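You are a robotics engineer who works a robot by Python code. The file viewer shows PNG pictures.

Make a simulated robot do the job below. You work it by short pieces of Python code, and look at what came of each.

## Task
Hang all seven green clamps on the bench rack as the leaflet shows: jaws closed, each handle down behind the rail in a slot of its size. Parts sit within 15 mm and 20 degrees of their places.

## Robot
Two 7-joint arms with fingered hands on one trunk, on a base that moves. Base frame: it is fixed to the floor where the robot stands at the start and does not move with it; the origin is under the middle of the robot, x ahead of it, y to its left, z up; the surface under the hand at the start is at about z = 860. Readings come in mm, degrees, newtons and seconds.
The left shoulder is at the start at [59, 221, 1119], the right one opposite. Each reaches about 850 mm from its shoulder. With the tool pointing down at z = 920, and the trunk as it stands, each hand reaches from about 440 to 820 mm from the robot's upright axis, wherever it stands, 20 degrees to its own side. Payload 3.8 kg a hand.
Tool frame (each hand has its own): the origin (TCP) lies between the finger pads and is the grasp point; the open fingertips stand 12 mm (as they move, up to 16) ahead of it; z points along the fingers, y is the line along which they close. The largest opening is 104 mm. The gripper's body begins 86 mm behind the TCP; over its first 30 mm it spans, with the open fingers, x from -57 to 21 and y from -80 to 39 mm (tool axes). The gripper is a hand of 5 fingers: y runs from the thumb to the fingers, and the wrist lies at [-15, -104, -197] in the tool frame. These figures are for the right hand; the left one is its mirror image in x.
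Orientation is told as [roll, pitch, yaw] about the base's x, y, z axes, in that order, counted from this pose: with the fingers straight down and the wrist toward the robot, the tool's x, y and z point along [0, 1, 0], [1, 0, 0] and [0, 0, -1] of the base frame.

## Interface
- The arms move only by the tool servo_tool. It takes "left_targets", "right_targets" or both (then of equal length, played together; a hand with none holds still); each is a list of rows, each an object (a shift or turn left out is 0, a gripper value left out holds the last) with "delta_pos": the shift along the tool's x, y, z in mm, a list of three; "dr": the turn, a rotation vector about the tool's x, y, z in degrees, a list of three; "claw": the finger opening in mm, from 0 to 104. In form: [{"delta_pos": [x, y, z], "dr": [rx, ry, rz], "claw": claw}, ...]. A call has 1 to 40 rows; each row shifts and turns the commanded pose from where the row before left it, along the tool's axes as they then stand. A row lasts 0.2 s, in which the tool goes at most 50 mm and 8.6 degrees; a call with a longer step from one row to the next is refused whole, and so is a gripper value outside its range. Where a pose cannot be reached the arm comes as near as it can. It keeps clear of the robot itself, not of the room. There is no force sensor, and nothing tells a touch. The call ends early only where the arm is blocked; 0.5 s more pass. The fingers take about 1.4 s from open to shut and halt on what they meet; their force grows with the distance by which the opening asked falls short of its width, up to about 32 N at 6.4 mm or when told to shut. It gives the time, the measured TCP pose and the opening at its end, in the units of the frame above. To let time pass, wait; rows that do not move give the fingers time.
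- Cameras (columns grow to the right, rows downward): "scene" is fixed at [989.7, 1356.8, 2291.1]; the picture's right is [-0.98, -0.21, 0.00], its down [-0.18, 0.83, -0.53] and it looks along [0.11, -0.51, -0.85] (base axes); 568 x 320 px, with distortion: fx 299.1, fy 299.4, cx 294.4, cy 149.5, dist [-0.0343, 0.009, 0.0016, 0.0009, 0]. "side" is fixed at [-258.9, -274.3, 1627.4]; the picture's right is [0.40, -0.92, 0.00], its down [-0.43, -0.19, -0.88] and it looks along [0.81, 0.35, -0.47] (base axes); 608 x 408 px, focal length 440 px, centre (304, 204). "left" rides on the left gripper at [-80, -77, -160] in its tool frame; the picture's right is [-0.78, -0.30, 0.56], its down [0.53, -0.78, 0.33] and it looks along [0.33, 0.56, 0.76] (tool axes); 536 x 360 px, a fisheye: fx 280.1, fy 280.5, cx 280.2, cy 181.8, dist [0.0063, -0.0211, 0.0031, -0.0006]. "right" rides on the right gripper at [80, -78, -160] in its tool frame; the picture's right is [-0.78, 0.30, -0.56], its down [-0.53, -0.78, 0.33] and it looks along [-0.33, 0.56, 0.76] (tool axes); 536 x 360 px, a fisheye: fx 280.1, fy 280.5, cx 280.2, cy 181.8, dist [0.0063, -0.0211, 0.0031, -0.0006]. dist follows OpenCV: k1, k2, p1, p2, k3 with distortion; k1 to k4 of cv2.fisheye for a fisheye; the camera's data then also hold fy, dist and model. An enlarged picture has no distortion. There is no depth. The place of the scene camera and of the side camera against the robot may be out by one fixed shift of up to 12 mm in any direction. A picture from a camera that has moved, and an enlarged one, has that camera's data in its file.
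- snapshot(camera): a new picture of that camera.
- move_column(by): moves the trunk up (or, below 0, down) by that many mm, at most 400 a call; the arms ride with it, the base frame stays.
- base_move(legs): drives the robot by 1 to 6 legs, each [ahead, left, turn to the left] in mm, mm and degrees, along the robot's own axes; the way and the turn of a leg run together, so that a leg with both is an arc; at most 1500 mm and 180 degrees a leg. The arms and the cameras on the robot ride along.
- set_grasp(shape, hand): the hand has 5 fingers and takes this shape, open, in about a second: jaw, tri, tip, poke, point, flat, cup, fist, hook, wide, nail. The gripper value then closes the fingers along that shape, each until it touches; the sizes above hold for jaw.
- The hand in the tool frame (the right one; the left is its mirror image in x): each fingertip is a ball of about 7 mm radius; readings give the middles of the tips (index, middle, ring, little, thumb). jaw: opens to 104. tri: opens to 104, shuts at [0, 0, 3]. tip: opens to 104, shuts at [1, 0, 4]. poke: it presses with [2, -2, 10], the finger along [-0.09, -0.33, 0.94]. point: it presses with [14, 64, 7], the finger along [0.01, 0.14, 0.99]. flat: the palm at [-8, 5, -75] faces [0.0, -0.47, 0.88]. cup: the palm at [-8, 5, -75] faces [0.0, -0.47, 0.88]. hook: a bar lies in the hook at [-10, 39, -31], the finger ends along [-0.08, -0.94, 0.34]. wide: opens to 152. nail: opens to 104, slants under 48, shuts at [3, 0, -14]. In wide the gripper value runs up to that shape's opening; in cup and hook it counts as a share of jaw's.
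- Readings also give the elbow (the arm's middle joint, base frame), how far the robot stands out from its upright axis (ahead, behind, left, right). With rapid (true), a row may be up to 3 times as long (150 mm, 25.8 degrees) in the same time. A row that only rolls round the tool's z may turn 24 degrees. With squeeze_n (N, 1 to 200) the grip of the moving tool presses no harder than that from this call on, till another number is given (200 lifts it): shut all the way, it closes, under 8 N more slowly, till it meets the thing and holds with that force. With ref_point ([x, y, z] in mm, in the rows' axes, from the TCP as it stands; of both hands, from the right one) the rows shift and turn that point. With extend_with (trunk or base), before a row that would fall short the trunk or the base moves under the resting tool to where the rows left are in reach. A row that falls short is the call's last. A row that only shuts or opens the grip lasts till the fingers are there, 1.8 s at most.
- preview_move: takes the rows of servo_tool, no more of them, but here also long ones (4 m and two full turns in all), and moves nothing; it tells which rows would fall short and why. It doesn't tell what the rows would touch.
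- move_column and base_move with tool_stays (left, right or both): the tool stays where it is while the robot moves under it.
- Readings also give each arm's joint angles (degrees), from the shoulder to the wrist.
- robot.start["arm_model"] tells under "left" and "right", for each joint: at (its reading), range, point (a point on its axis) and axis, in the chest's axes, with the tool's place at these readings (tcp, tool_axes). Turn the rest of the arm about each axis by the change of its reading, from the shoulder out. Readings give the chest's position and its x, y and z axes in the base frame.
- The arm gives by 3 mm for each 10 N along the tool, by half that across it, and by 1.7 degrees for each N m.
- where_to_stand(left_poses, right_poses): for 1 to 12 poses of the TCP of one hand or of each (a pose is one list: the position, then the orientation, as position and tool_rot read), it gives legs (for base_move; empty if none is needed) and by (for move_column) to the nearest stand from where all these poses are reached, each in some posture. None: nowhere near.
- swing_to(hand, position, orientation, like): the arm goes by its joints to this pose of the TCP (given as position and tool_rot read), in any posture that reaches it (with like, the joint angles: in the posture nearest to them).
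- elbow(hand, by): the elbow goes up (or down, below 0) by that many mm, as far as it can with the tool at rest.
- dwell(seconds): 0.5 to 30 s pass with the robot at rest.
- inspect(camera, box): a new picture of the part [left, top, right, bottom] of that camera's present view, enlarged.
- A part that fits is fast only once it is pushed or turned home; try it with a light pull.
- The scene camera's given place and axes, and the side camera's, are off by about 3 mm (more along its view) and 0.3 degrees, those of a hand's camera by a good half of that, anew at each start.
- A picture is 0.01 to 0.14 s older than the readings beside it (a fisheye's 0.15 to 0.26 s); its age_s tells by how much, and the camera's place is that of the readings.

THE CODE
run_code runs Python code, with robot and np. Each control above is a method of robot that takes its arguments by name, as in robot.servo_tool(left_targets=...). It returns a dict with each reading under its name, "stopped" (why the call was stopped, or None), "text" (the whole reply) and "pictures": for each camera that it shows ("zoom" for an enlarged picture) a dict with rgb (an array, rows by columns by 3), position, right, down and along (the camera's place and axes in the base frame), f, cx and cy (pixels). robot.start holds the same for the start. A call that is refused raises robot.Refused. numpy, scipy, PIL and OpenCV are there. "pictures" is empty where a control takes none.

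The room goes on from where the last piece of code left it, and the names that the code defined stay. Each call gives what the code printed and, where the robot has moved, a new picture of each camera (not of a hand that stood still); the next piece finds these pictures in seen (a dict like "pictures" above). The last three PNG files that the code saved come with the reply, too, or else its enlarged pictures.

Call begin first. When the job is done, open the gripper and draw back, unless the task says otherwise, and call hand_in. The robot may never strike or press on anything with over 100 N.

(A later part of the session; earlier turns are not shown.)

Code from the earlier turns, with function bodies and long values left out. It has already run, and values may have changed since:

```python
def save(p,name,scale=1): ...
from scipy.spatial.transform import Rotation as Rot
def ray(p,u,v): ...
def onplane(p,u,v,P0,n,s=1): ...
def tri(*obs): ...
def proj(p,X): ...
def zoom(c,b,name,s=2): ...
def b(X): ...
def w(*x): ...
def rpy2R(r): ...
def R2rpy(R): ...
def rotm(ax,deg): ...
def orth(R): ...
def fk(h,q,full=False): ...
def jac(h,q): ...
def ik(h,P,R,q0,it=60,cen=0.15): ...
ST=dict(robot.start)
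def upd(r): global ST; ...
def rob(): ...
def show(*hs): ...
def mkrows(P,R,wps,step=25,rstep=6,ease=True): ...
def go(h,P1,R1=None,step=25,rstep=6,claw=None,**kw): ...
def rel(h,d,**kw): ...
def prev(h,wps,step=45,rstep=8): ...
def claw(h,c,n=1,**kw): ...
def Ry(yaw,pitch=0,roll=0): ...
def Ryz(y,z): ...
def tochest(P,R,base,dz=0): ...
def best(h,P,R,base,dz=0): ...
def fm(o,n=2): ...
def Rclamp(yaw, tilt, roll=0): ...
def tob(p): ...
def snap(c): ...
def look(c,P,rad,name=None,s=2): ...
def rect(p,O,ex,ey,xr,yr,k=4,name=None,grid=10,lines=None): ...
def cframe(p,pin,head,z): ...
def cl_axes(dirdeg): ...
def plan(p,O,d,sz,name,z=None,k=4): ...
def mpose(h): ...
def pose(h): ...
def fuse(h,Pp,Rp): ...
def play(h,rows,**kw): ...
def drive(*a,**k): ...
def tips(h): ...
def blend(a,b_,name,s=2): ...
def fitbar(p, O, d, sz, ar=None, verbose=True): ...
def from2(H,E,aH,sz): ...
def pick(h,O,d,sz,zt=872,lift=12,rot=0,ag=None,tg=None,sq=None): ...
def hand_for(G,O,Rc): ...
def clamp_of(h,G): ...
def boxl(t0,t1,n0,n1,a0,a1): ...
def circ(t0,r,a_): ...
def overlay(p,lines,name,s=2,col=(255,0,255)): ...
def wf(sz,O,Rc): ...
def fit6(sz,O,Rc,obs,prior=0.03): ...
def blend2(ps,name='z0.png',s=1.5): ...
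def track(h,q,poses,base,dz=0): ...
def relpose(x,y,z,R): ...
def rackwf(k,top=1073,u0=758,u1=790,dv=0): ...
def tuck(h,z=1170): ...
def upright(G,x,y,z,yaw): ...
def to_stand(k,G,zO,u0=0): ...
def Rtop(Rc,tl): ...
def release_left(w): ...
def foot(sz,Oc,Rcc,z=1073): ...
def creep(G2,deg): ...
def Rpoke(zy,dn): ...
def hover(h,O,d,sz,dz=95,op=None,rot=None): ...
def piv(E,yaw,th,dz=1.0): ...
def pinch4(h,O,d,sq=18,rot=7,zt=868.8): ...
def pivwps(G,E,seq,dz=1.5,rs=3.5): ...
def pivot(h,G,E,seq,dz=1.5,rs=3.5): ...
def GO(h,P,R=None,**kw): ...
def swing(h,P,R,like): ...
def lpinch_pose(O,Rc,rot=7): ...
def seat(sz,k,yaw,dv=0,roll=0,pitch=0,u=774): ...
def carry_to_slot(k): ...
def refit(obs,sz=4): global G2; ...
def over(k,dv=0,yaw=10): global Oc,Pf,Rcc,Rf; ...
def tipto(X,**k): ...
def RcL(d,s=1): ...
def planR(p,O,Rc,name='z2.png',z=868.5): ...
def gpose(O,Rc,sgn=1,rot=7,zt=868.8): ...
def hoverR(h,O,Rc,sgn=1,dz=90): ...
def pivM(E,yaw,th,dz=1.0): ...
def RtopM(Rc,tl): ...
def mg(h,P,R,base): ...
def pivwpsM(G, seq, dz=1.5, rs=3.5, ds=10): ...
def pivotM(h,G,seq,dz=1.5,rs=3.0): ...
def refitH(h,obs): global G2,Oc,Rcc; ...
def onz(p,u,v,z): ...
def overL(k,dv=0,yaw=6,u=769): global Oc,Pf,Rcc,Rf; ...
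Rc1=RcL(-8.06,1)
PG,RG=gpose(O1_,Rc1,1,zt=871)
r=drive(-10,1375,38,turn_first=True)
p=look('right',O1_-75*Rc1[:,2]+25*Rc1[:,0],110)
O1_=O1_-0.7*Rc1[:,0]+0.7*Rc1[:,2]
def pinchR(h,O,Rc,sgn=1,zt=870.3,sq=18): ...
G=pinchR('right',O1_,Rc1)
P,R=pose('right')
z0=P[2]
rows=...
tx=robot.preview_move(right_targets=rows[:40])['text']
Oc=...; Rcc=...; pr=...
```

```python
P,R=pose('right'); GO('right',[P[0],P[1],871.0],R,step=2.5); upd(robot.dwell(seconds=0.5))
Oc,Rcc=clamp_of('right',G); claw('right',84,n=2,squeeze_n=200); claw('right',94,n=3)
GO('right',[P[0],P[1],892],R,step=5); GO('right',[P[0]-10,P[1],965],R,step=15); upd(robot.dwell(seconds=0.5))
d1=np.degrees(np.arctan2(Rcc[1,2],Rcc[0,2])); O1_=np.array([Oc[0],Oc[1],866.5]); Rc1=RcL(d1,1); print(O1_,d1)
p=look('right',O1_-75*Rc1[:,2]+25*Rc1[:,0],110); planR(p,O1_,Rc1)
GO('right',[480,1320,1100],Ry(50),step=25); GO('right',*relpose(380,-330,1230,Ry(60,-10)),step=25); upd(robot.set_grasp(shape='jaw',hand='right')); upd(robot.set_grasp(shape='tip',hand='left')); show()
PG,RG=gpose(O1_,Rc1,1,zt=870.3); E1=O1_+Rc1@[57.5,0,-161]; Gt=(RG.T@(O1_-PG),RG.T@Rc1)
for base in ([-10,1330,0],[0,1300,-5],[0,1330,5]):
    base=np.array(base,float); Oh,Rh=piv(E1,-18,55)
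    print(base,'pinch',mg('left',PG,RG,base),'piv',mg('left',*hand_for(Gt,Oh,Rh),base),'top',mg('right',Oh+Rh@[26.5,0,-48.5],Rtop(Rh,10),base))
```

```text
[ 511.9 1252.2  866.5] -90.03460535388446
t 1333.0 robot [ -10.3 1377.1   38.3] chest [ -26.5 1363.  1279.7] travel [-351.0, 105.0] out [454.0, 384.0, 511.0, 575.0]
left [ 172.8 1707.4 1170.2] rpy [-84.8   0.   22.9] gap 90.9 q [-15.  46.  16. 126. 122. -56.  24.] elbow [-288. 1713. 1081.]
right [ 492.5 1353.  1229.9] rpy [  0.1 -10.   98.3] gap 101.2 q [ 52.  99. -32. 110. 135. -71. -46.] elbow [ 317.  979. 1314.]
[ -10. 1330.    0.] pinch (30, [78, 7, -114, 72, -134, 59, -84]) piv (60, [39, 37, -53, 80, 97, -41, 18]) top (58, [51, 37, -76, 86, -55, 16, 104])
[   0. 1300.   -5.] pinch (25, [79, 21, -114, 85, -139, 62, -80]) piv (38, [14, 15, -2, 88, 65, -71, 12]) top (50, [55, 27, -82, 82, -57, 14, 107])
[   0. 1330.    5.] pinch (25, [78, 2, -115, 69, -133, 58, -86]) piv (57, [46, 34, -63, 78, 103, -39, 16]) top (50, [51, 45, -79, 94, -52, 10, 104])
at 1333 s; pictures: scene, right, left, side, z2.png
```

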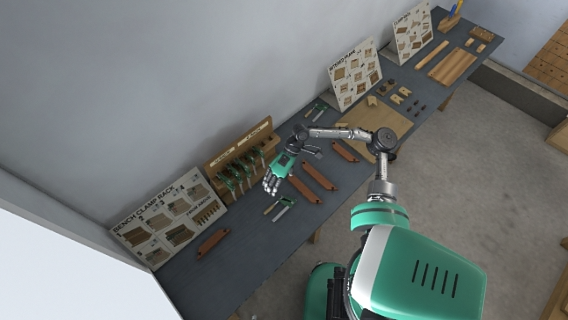

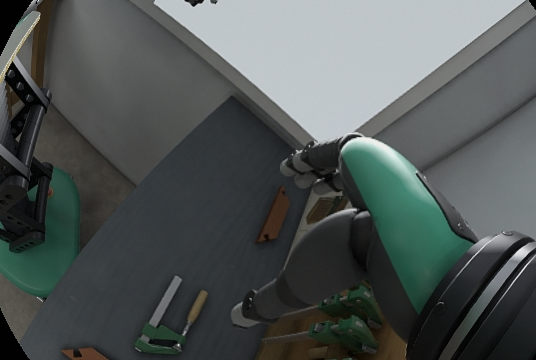

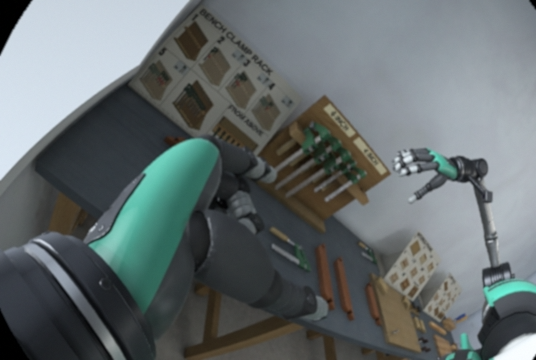

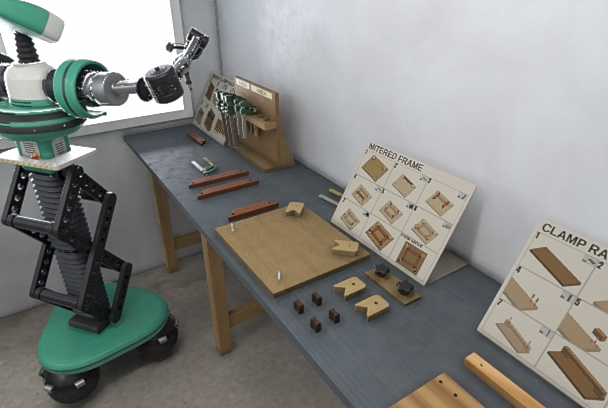

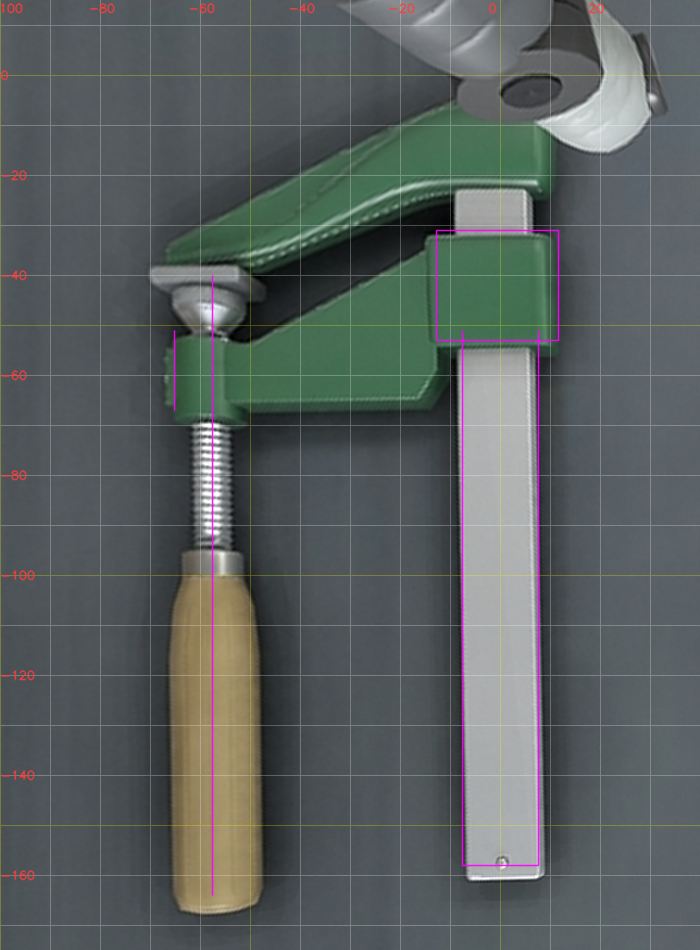

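```python
O1_=O1_+1.5*Rc1[:,0]-2.0*Rc1[:,2]; d1+=0.9; Rc1=RcL(d1,1); PG,RG=gpose(O1_,Rc1,1,zt=870.3)
r=drive(-10,1320,0); print(r.get('stopped')); show()
GO('left',[470,1400,1100],Ry(0,0,-30),step=25); GO('left',PG+[0,0,90],RG,step=20,claw=92); upd(robot.dwell(seconds=1)); show(); print(tips('left'))
p=look('left',O1_-75*Rc1[:,2]+25*Rc1[:,0],110); planR(p,O1_,Rc1)
E1=O1_+Rc1@[57.5,0,-161]; Gt=(RG.T@(O1_-PG),RG.T@Rc1)
rows=mkrows(*pose('left'),[(PG,RG)]+pivwps(Gt,E1,[(0,0),(-10,15),(-18,55)],rs=6),40,8,ease=False); print(len(rows),robot.preview_move(left_targets=rows)['text'][:300])
```

```text
None
t 1338.0 robot [  -8.  1321.1   -0.2] chest [ -30.5 1319.7 1280. ] travel [-351.0, 105.0] out [455.0, 357.0, 512.0, 575.0]
left [ 339.3 1466.6 1169.8] rpy [-84.7   0.1 -15.4] gap 90.5 q [-14.  46.  16. 126. 122. -56.  24.] elbow [ -19. 1756. 1080.]
right [ 369.6  988.8 1228.7] rpy [ -0.  -10.   59.8] gap 101.2 q [ 52.  99. -32. 110. 134. -71. -46.] elbow [   0.  807. 1316.]
t 1344.6 robot [  -8.  1321.1   -0.2] chest [ -28.8 1318.5 1281.7] travel [-351.0, 105.0] out [610.0, 357.0, 360.0, 576.0]
left [ 539.3 1307.2  960.8] rpy [0.  0.  7.9] gap 93.9 q [ 57.  14. -66.  85.  20. -85.  68.] elbow [ 255. 1582. 1122.]
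right [ 369.9  988.7 1228.6] rpy [  0.1 -10.   59.8] gap 101.2 q [ 52.  99. -33. 110. 134. -70. -46.] elbow [   0.  807. 1316.]
gap 93.9 idx [-0.4, 51.3, 5.1] mid [9.4, -4.0, -47.2] th [-0.2, -53.9, 3.6]
14 every row is in reach
left fingertips at the last pose, as now bent (base frame): [[1221.0, 826.0, 949.0], [1220.0, 897.0, 977.0], [1229.0, 911.0, 969.0], [1236.0, 920.0, 963.0], [1151.0, 904.0, 961.0]]
at 1345 s; pictures: scene, right, left, side, z2.png
```

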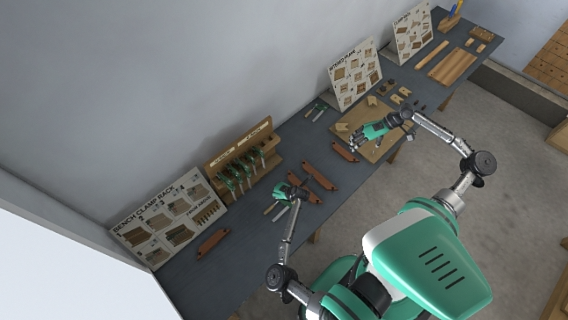

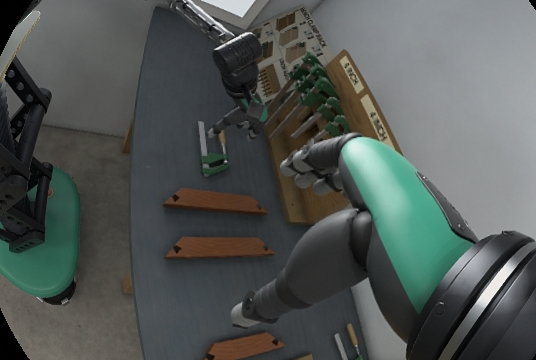

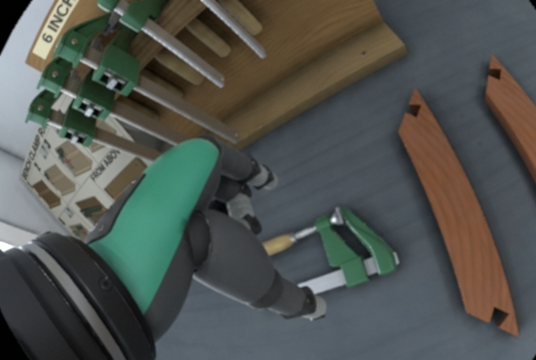

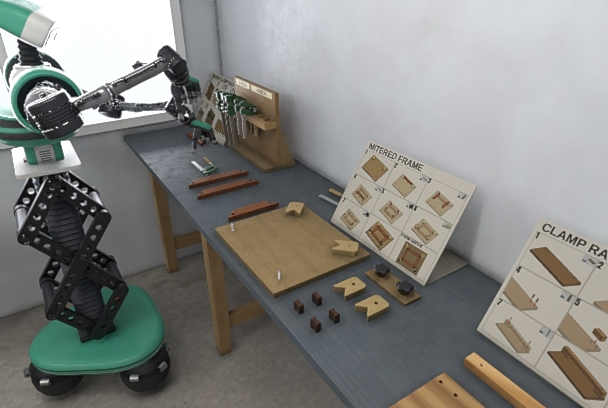

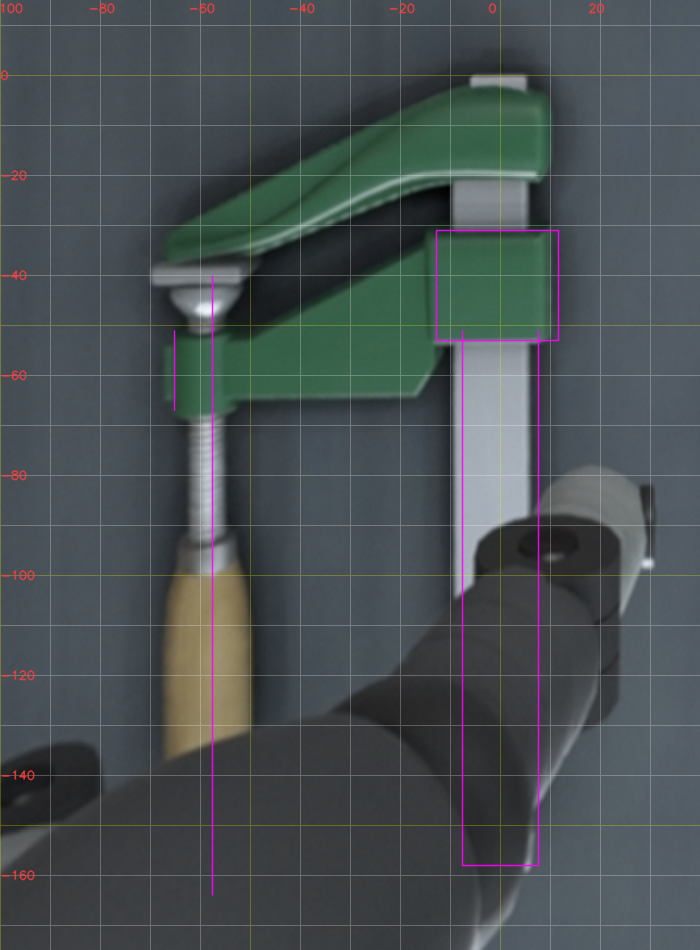

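```python
O1_=O1_+1.8*Rc1[:,0]-1.0*Rc1[:,2]; d1+=0.2; Rc1=RcL(d1,1); E1=O1_+Rc1@[57.5,0,-161]
G=pinchR('left',O1_,Rc1,zt=870.0)
y0=d1+90
pivot('left',G,E1,[(y0,0),(y0,5),(-8,15)],rs=2.0); upd(robot.dwell(seconds=1)); print(tips('left'))
Oc,Rcc=clamp_of('left',G)
pl=look('left',Oc+Rcc@[25,0,-55],80); overlay(pl,wf(4,Oc,Rcc),'z0.png')
pr=look('right',Oc+Rcc@[25,0,-70],100); overlay(pr,wf(4,Oc,Rcc),'z1.png')
```

```text
gap 93.9 idx [-0.4, 51.3, 5.1] mid [9.4, -4.0, -47.2] th [-0.2, -53.9, 3.6]
[1.  0.9 5.7] gap 93.9 idx [-0.4, 51.3, 5.1] mid [9.4, -4.0, -47.2] th [-0.2, -53.9, 3.6]
[-0.4 -1.   0.6] gap 92.0 idx [0.1, 45.5, 6.5] mid [8.7, -3.6, -49.7] th [0.5, -45.7, 4.3]
[-0.1 -1.2  1.1] gap 87.3 idx [0.8, 42.9, 6.4] mid [7.8, -1.5, -58.3] th [-0.4, -43.2, 4.0]
gap 86.2 idx [0.8, 42.9, 6.4] mid [7.8, -1.5, -58.3] th [-0.4, -43.2, 4.0]
at 1355 s; pictures: scene, left, side, z0.png, z1.png
```

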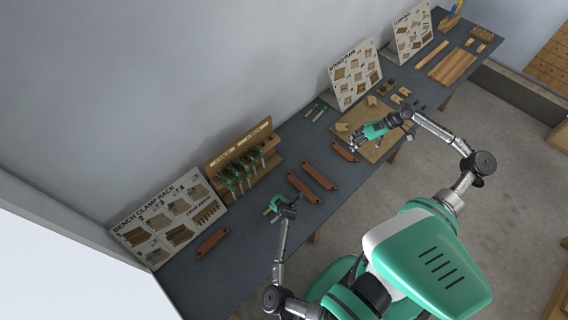

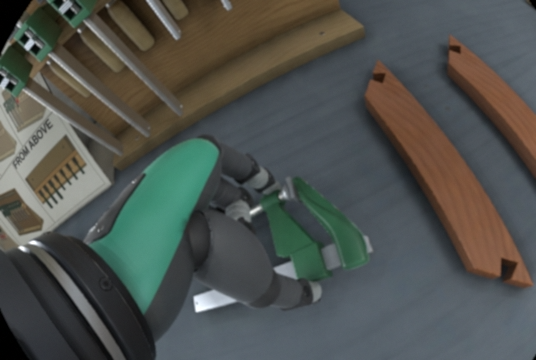

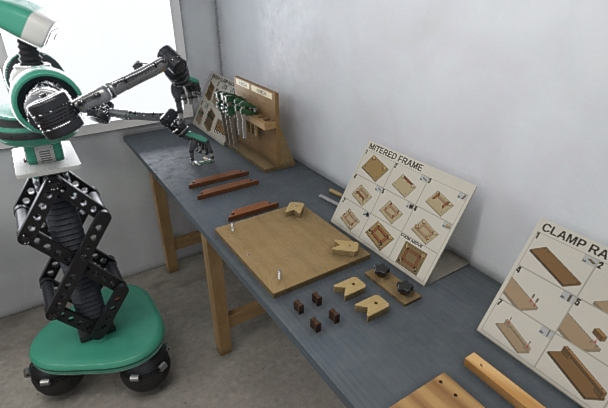

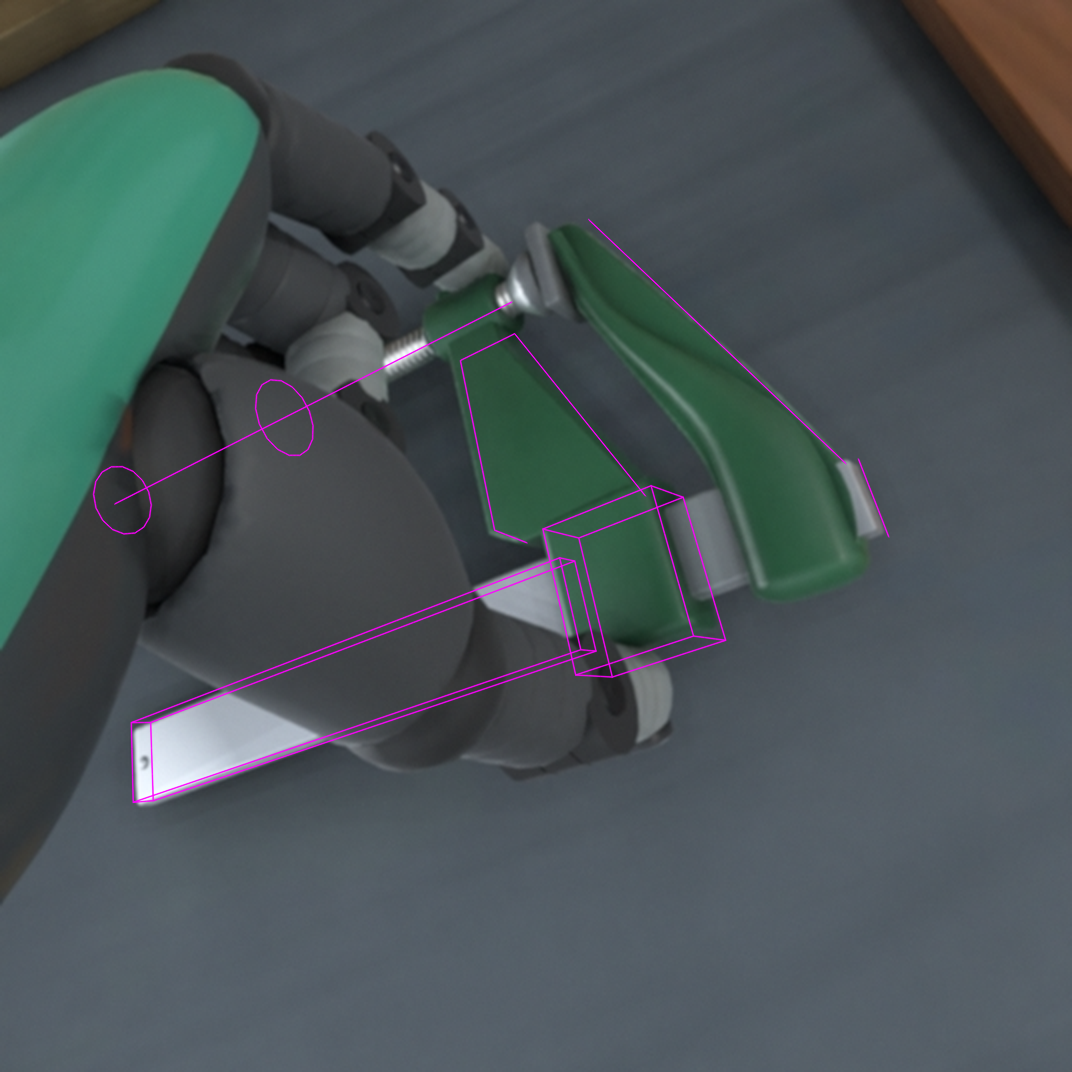

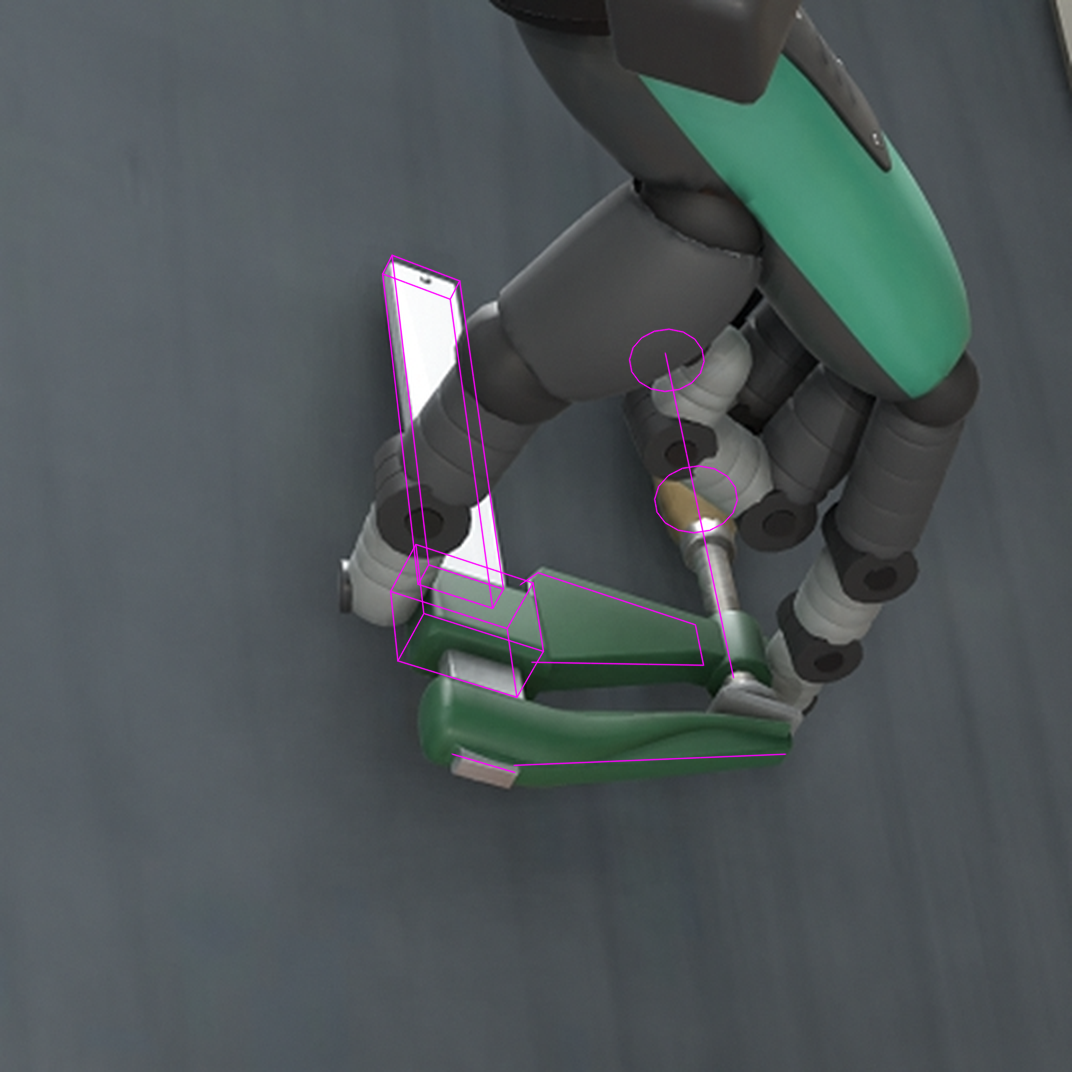

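```python
pivot('left',G,E1,[(-8,15),(-14,25),(-18,55)],dz=1.0,rs=3); upd(robot.dwell(seconds=0.5)); print(tips('left'))
Oc,Rcc=clamp_of('left',G); print(Oc)
claw('right',28,n=3,squeeze_n=200)
R2=Rtop(Rcc,10); P2=Oc+Rcc@[26.5,0,-48.5]; z=R2[:,2]; print(P2,R2rpy(R2),'wrist',P2+R2@[-15,-104,-197],'cam',P2+R2@[80,-77,-160])
rows=mkrows(*pose('right'),[(P2-80*z+[-20,-40,80],R2),(P2-80*z,R2),(P2,R2)],25,6); tx=robot.preview_move(right_targets=rows)['text']; print(tx[:300])
if 'every row' in tx:
    GO('right',P2-80*z+[-20,-40,80],R2,step=25); GO('right',P2-80*z,R2,step=15); upd(robot.dwell(seconds=0.5)); show(); print(tips('right'))
    Oc,Rcc=clamp_of('left',G)
    pl=look('left',Oc+Rcc@[25,0,-70],95); overlay(pl,wf(4,Oc,Rcc),'z0.png')
    pr=look('right',Oc+Rcc@[25,0,-70],100); overlay(pr,wf(4,Oc,Rcc),'z1.png')
```

```text
gap 85.9 idx [0.8, 42.9, 6.4] mid [7.8, -1.5, -58.3] th [0.9, -43.1, 3.7]
[ 488.6 1352.5  997.1]
[ 522.3 1370.7  957.3] [-10.  -34.9  72.1] wrist [ 442.9 1188.5 1059. ] cam [ 376.1 1265.2 1031. ]
every row is in reach
right fingertips at the last pose, as now bent (base frame): [[1199.0, 879.0, 966.0], [1208.0, 865.0, 968.0], [1215.0, 852.0, 973.0], [1218.0, 837.0, 987.0], [1174.0, 852.0, 943.0]]
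t 1367.4 robot [  -8.  1321.1   -0.2] chest [ -30.4 1319.5 1280.5] travel [-351.0, 105.0] out [597.0, 357.0, 459.0, 473.0]
left [ 524.1 1375.4  957.3] rpy [-55.    5.6 -14. ] gap 86.3 q [ 38.  37. -45.  81.  95. -45.  16.] elbow [ 173. 1699. 1094.]
right [ 495.1 1331.8 1021.8] rpy [-10.  -34.9  72. ] gap 27.8 q [ 43.  41. -55. 102.  90. -28. -45.] elbow [ 177.  924. 1113.]
gap 27.8 idx [5.8, 20.4, 4.3] mid [-10.6, 21.3, 3.9] th [-0.2, -21.3, 2.9]
at 1367 s; pictures: scene, right, left, side, z0.png, z1.png
```

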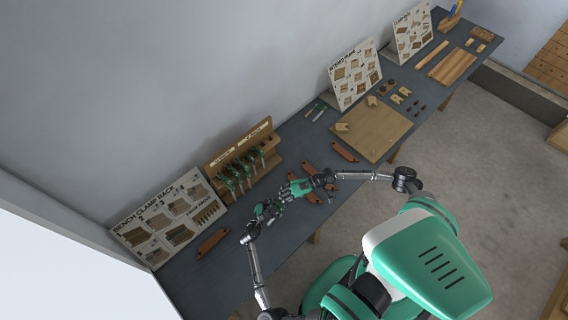

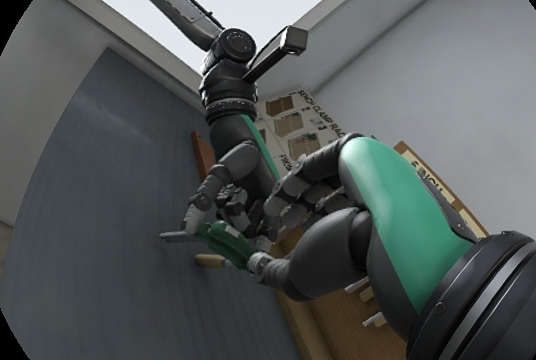

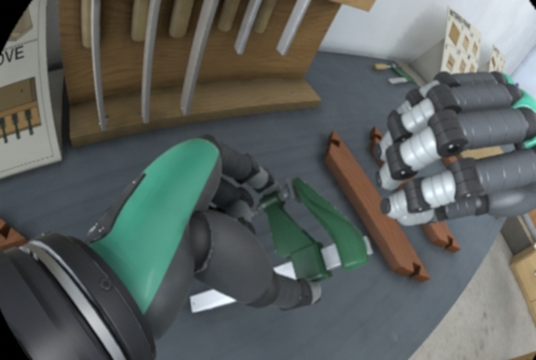

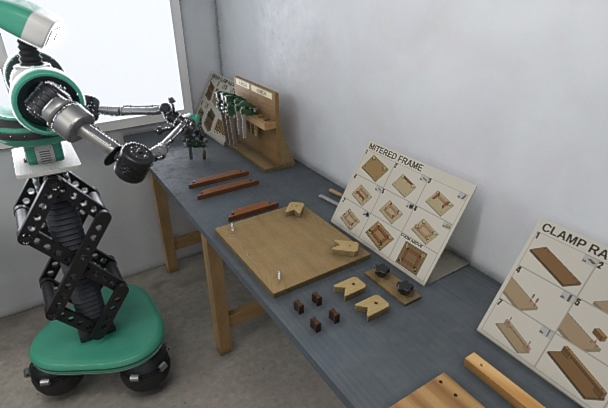

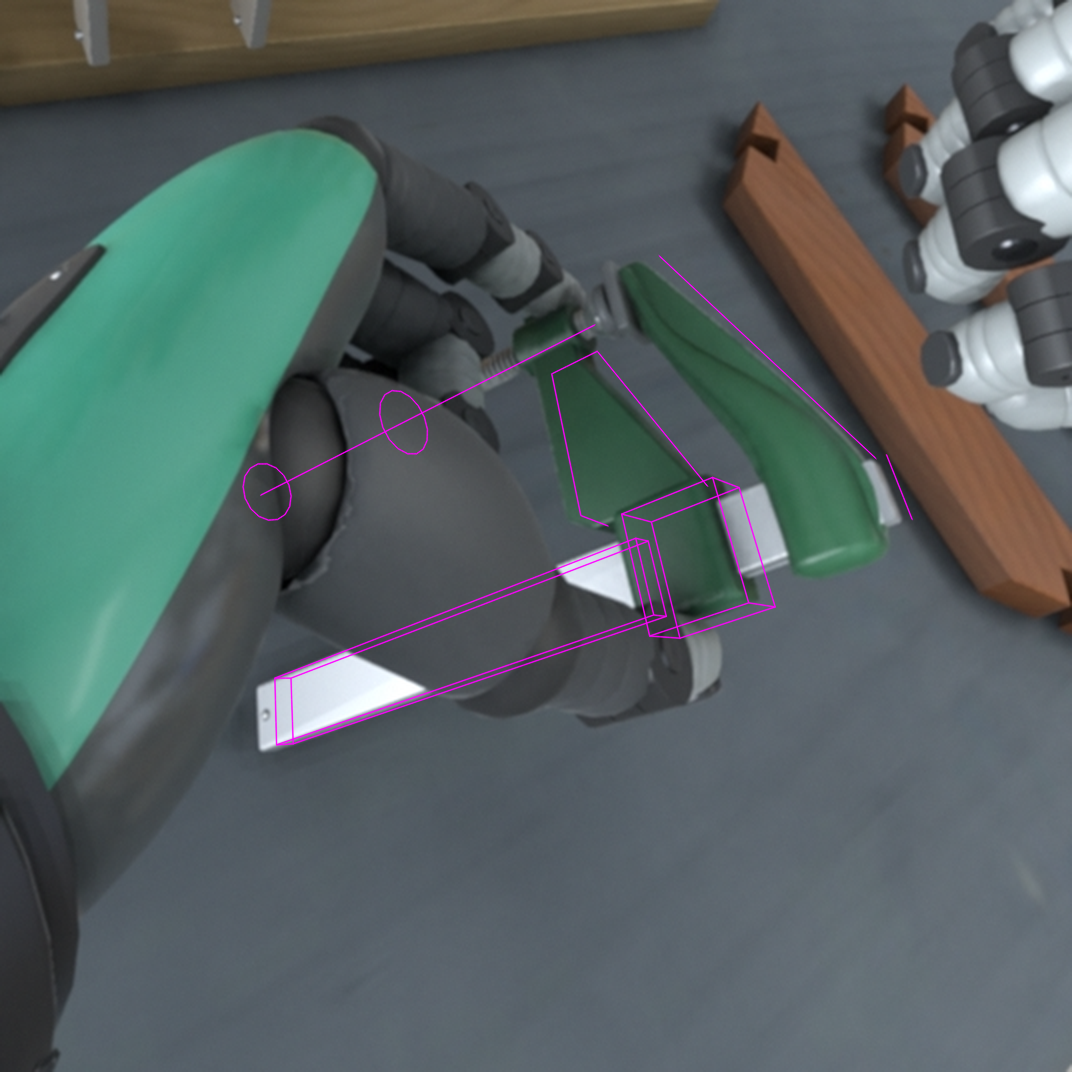

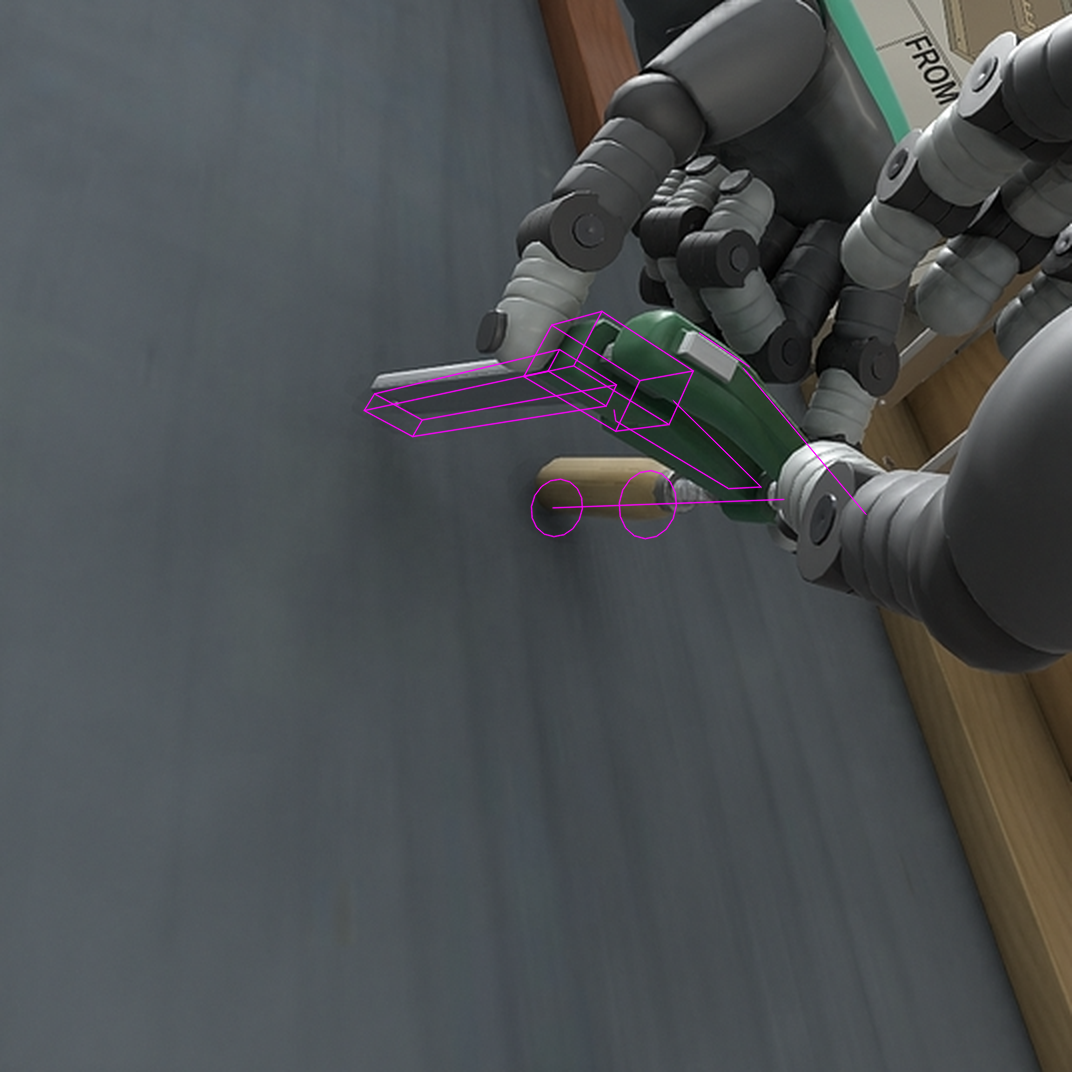

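```python
def handover(hold,take,obs):
    global Oc,Rcc,G,P2,R2,pl,pr
    O1,R1=fit6(4,Oc,Rcc,obs,prior=0.02); print(np.degrees(Rot.from_matrix(Rcc.T@R1).as_rotvec()),Rcc.T@(O1-Oc))
    Oc,Rcc=O1,R1; P,R=pose(hold); G=(R.T@(Oc-P),R.T@Rcc)
    R2=(Rtop if take=='right' else RtopM)(Rcc,10); P2=Oc+Rcc@[26.5,0,-48.5]; z=R2[:,2]
    print('holder tips in clamp',[Rcc.T@(P+R@ST[hold+'_fingertips'][i]-Oc) for i in (0,4)])
    GO(take,P2-65*z,R2,step=8); GO(take,P2-25*z,R2,step=5); GO(take,P2,R2,step=4); upd(robot.dwell(seconds=0.5)); print(tips(take),tips(hold))
    pl=look('left',Oc+Rcc@[25,0,-45],70); overlay(pl,wf(4,Oc,Rcc),'z0.png')
    pr=look('right',Oc+Rcc@[25,0,-55],75); overlay(pr,wf(4,Oc,Rcc),'z1.png')
handover('left','right',[(pl,'top',886,492),(pl,'pin+',265,714),(pl,'pad',616,298),(pr,'top',710,353),(pr,'pin-',398,403),(pr,'hc',562,487),(pr,'fer',668,492)])
```

```text
O [ 489.2 1353.3  995.1] rpy [ 36.9   0.2 -17.1] res [0.8 0.6 2.3 1.  0.9 0.3 1.9]
[2.  0.6 0.5] [ 0.4 -0.3 -2.2]
holder tips in clamp [array([ 69.8,  -4.1, -54.3]), array([-16.5,  -1.1, -45.5])]
gap 27.8 idx [5.8, 20.4, 4.3] mid [-10.6, 21.3, 3.9] th [-0.2, -21.3, 2.9] gap 84.7 idx [-0.3, 42.6, 6.0] mid [7.8, -1.5, -58.3] th [-0.3, -43.6, 4.9]
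at 1374 s; pictures: scene, right, side, z0.png, z1.png
```

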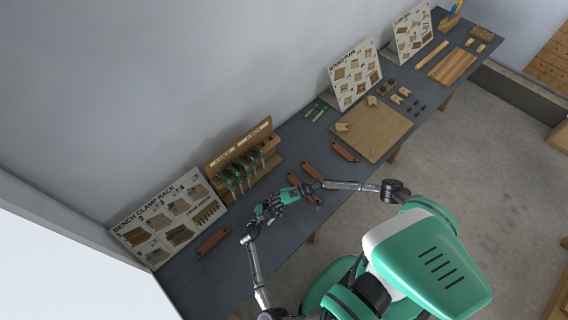

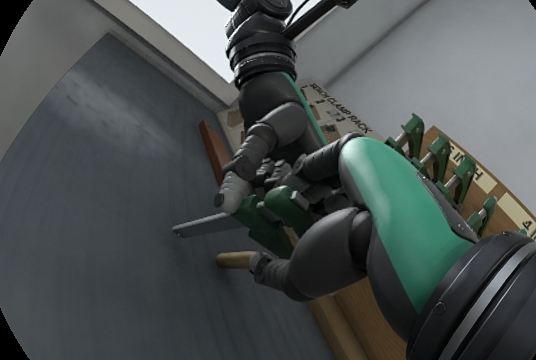

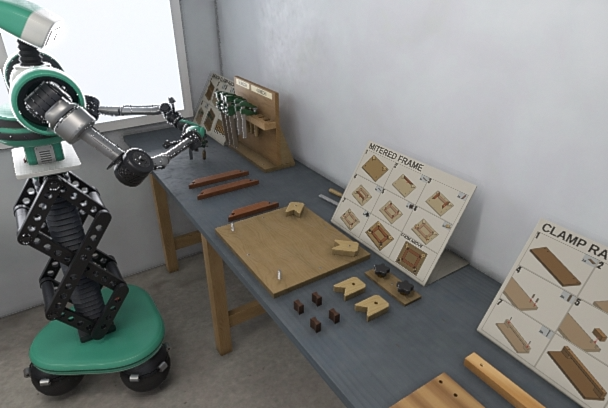

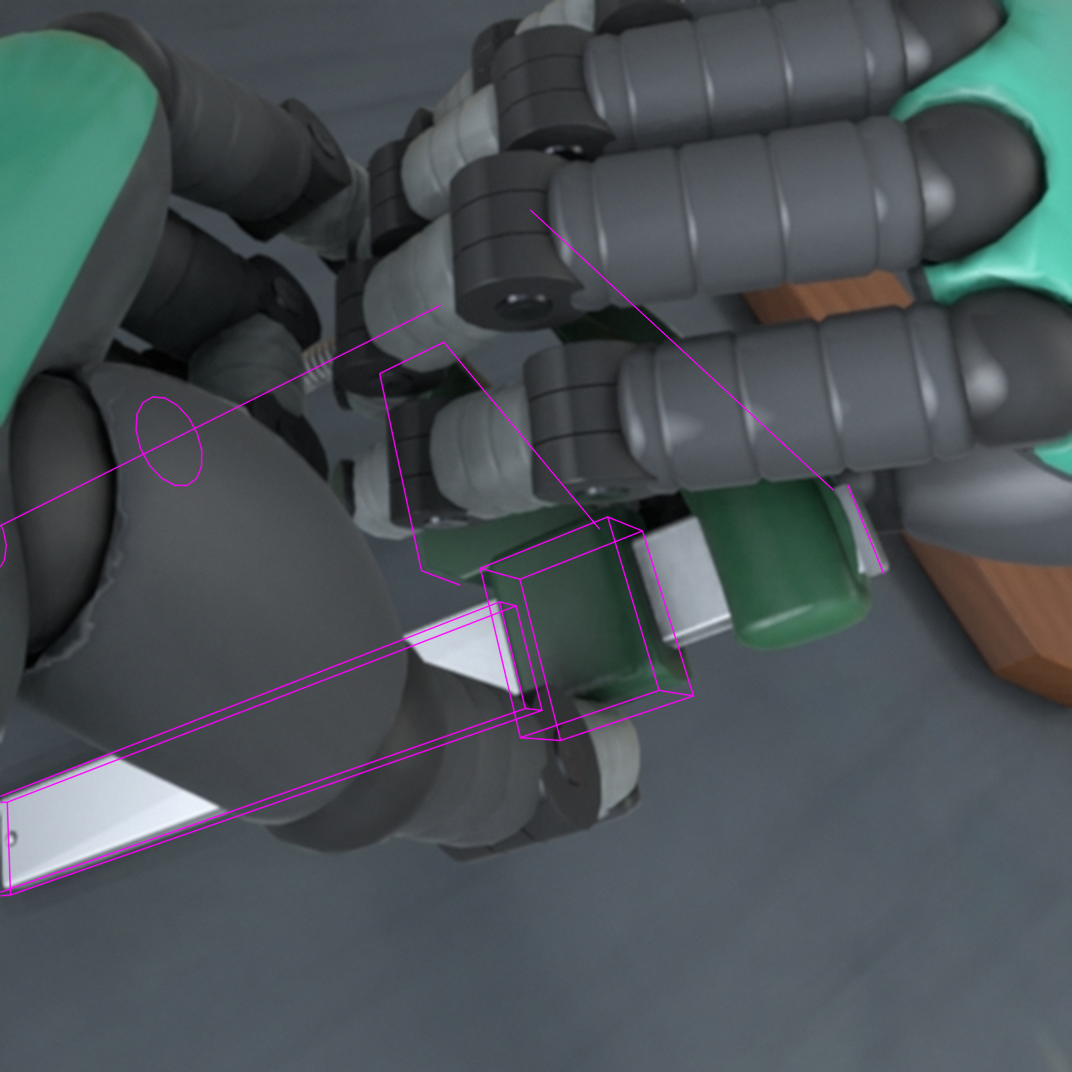

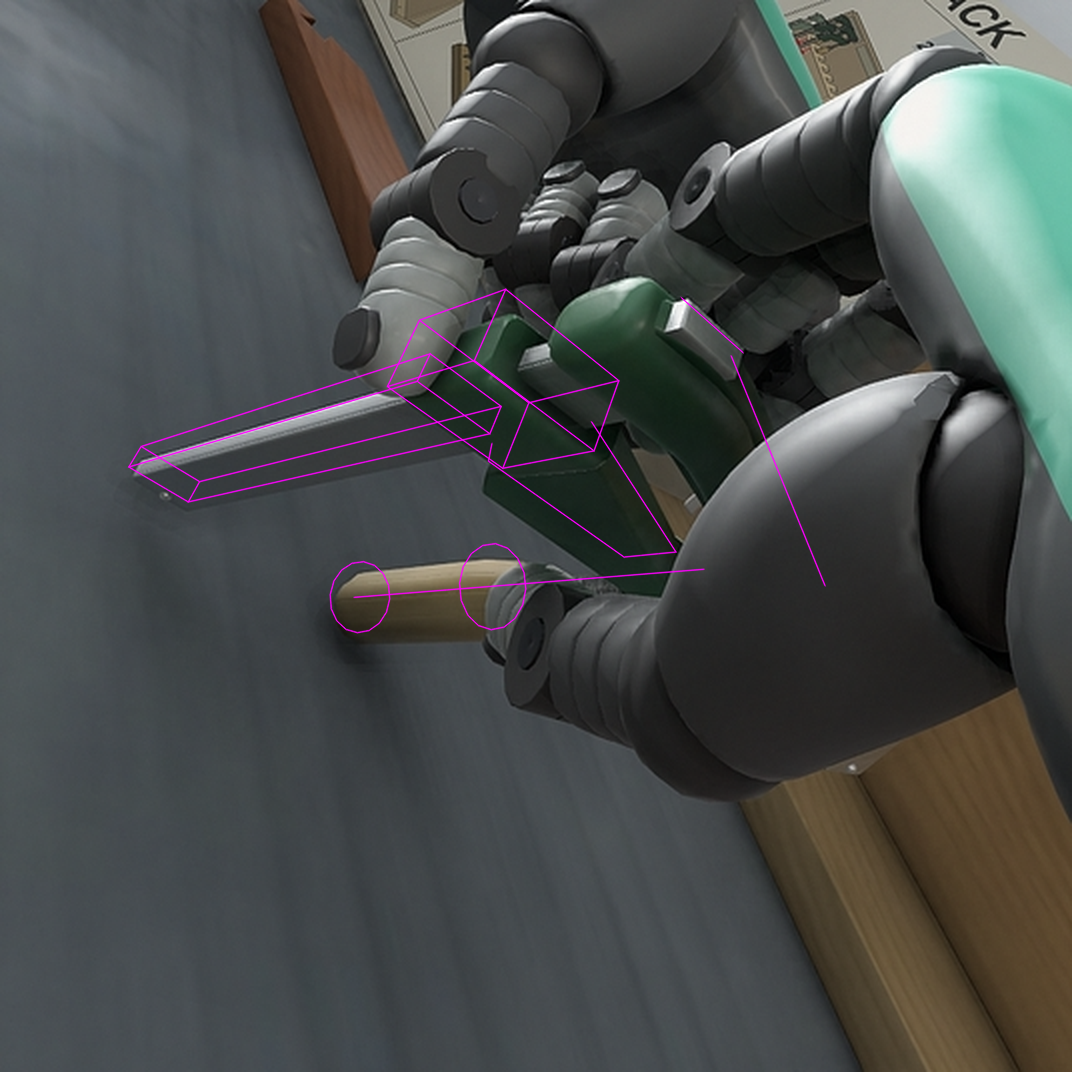

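```python
Oc=Oc-1.5*Rcc[:,1]; P2=Oc+Rcc@[26.5,0,-48.5]
GO('right',P2,R2,step=2); claw('right',0,n=5,squeeze_n=18); upd(robot.dwell(seconds=0.5)); print(tips('right'),tips('left'))
P,R=pose('right'); print([Rcc.T@(P+R@ST['right_fingertips'][i]-Oc) for i in (0,1,2,4)])
pl=look('left',Oc+Rcc@[25,0,-45],60); overlay(pl,wf(4,Oc,Rcc),'z0.png')
pr=look('right',Oc+Rcc@[25,0,-60],75); overlay(pr,wf(4,Oc,Rcc),'z1.png')
```

```text
gap 3.2 idx [5.1, 8.0, 3.4] mid [-9.8, 8.4, 3.4] th [0.0, -10.0, 3.1] gap 84.7 idx [-0.3, 42.6, 6.0] mid [7.8, -1.5, -58.3] th [-0.3, -43.6, 4.9]
[array([ 21.6,   8.2, -53.1]), array([ 36.3,   8.6, -50.5]), array([ 54.6,   9. , -44.6]), array([ 26.6,  -9.8, -51.9])]
at 1377 s; pictures: scene, right, side, z0.png, z1.png
```

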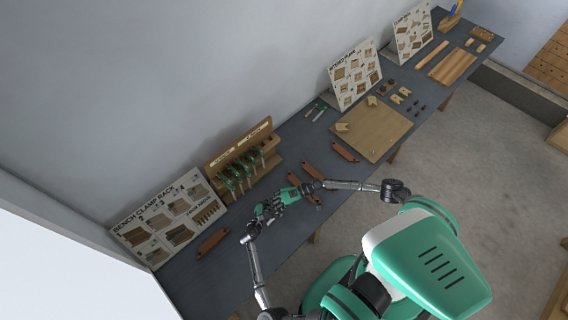

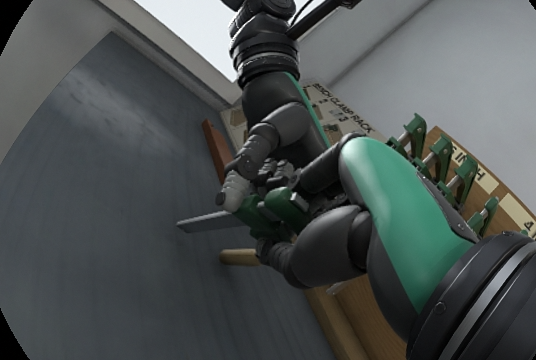

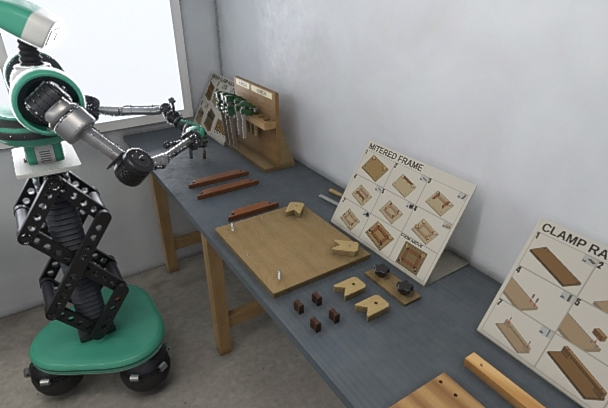

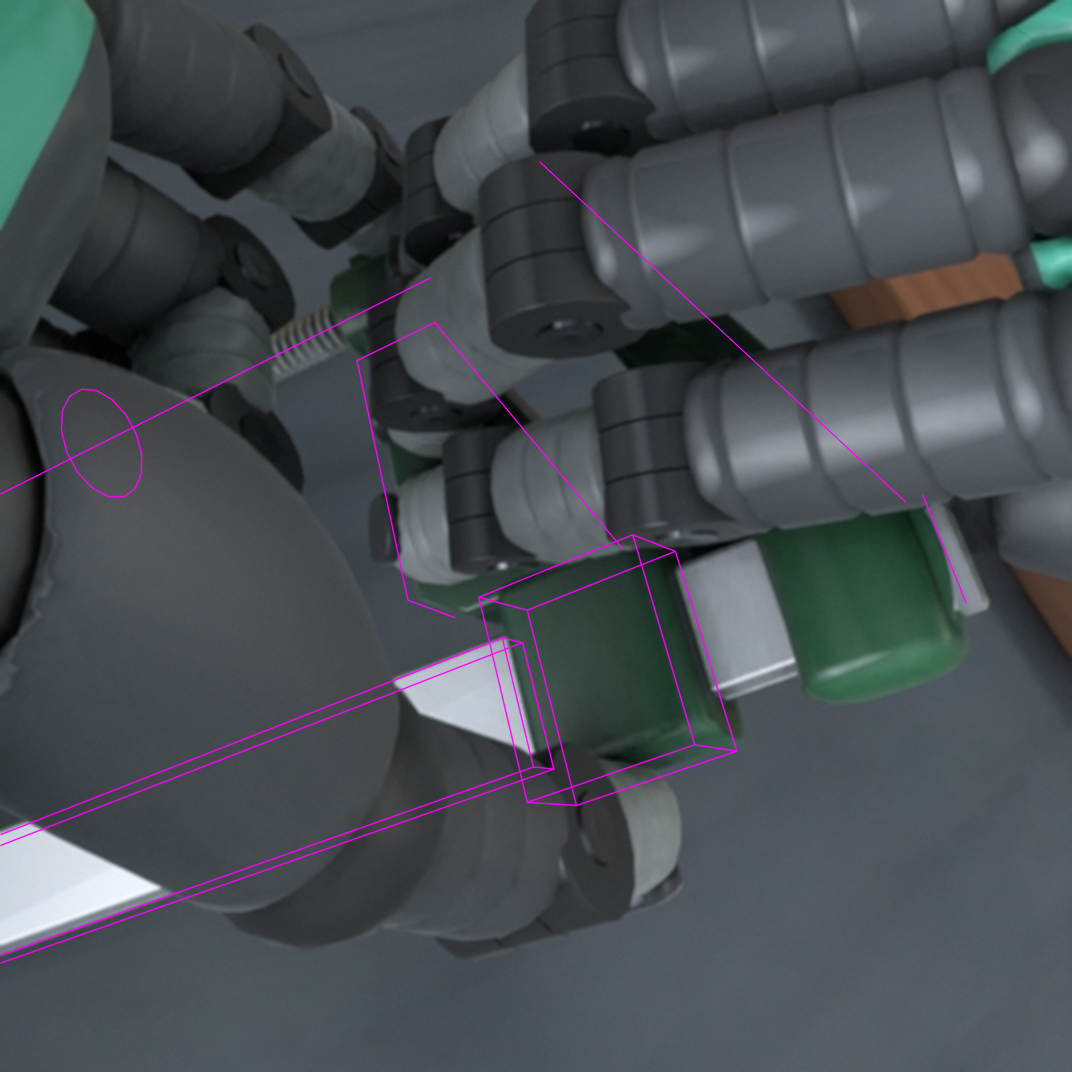

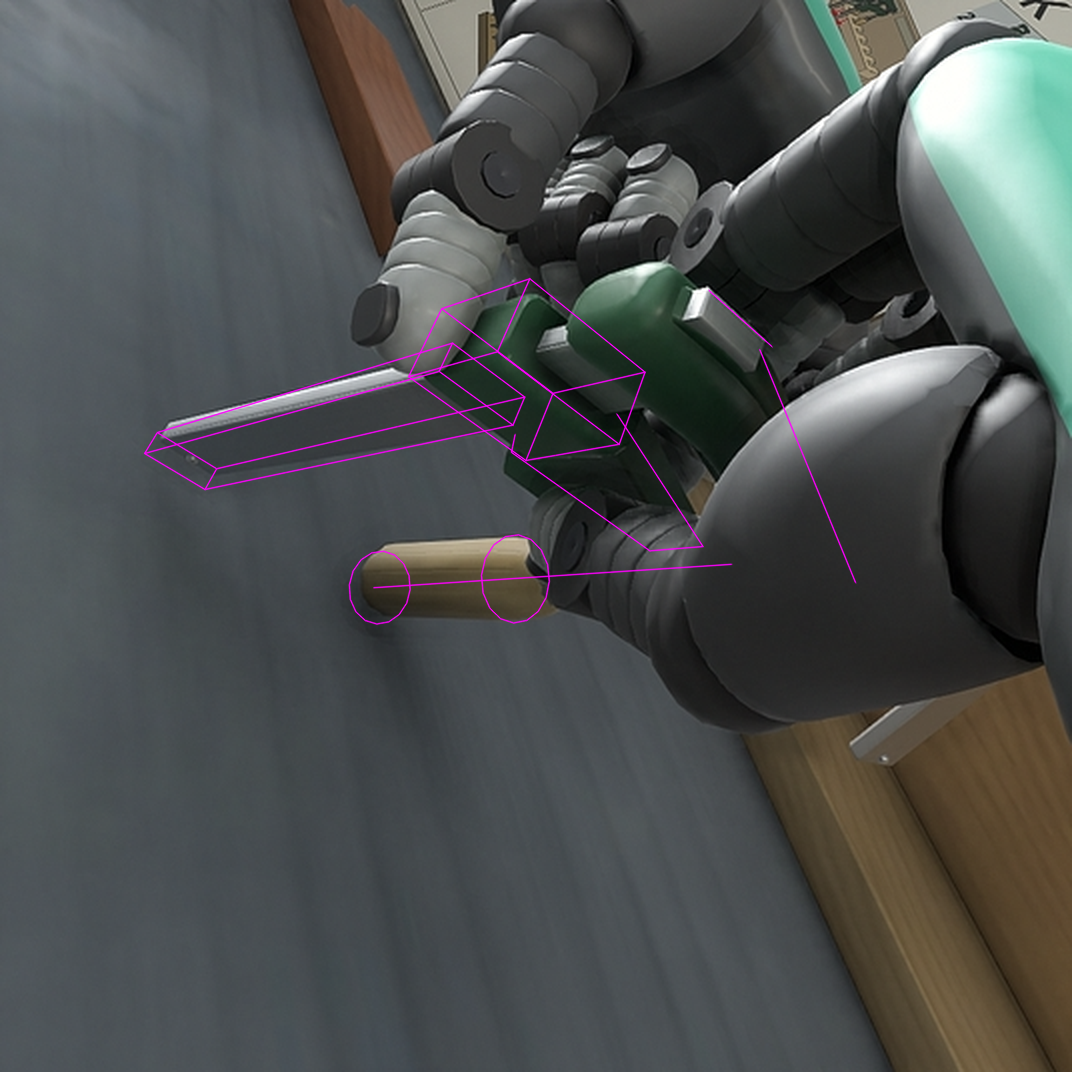

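```python
claw('left',94,n=2,squeeze_n=200); print(tips('left')); claw('left',99,n=3); print(tips('left'),tips('right'))
n_=Rcc[:,1]
rel('left',25*n_,step=4); print(tips('right')); rel('left',70*n_,step=10); upd(robot.dwell(seconds=0.5)); print(tips('right'))
P,R=pose('right'); G2=(R.T@(Oc-P),R.T@Rcc)
GO('right',P+[0,0,12],R,step=3); upd(robot.dwell(seconds=0.5)); print(tips('right'))
Oc,Rcc=clamp_of('right',G2)
pl=look('left',Oc+Rcc@[25,0,-80],100); overlay(pl,wf(4,Oc,Rcc),'z0.png')
pr=look('right',Oc+Rcc@[25,0,-70],80); overlay(pr,wf(4,Oc,Rcc),'z1.png')
```

```text
gap 95.8 idx [-0.2, 51.3, 4.7] mid [8.0, -3.9, -47.2] th [0.2, -55.2, 2.6]
gap 94.6 idx [0.1, 52.4, 4.0] mid [8.0, -3.9, -47.2] th [-0.7, -58.5, 2.0] gap 2.8 idx [4.4, 8.6, 4.6] mid [-9.9, 8.0, 3.0] th [1.9, -9.8, 3.1]
gap 2.8 idx [5.7, 8.3, 4.4] mid [-10.8, 7.5, 4.4] th [1.9, -9.8, 3.1]
gap 2.7 idx [3.9, 9.0, 4.3] mid [-10.8, 7.5, 4.4] th [0.5, -9.3, 3.5]
gap 2.8 idx [7.5, 9.0, 4.5] mid [-10.8, 7.5, 4.4] th [0.3, -9.8, 2.9]
at 1387 s; pictures: scene, right, left, side, z0.png, z1.png
```

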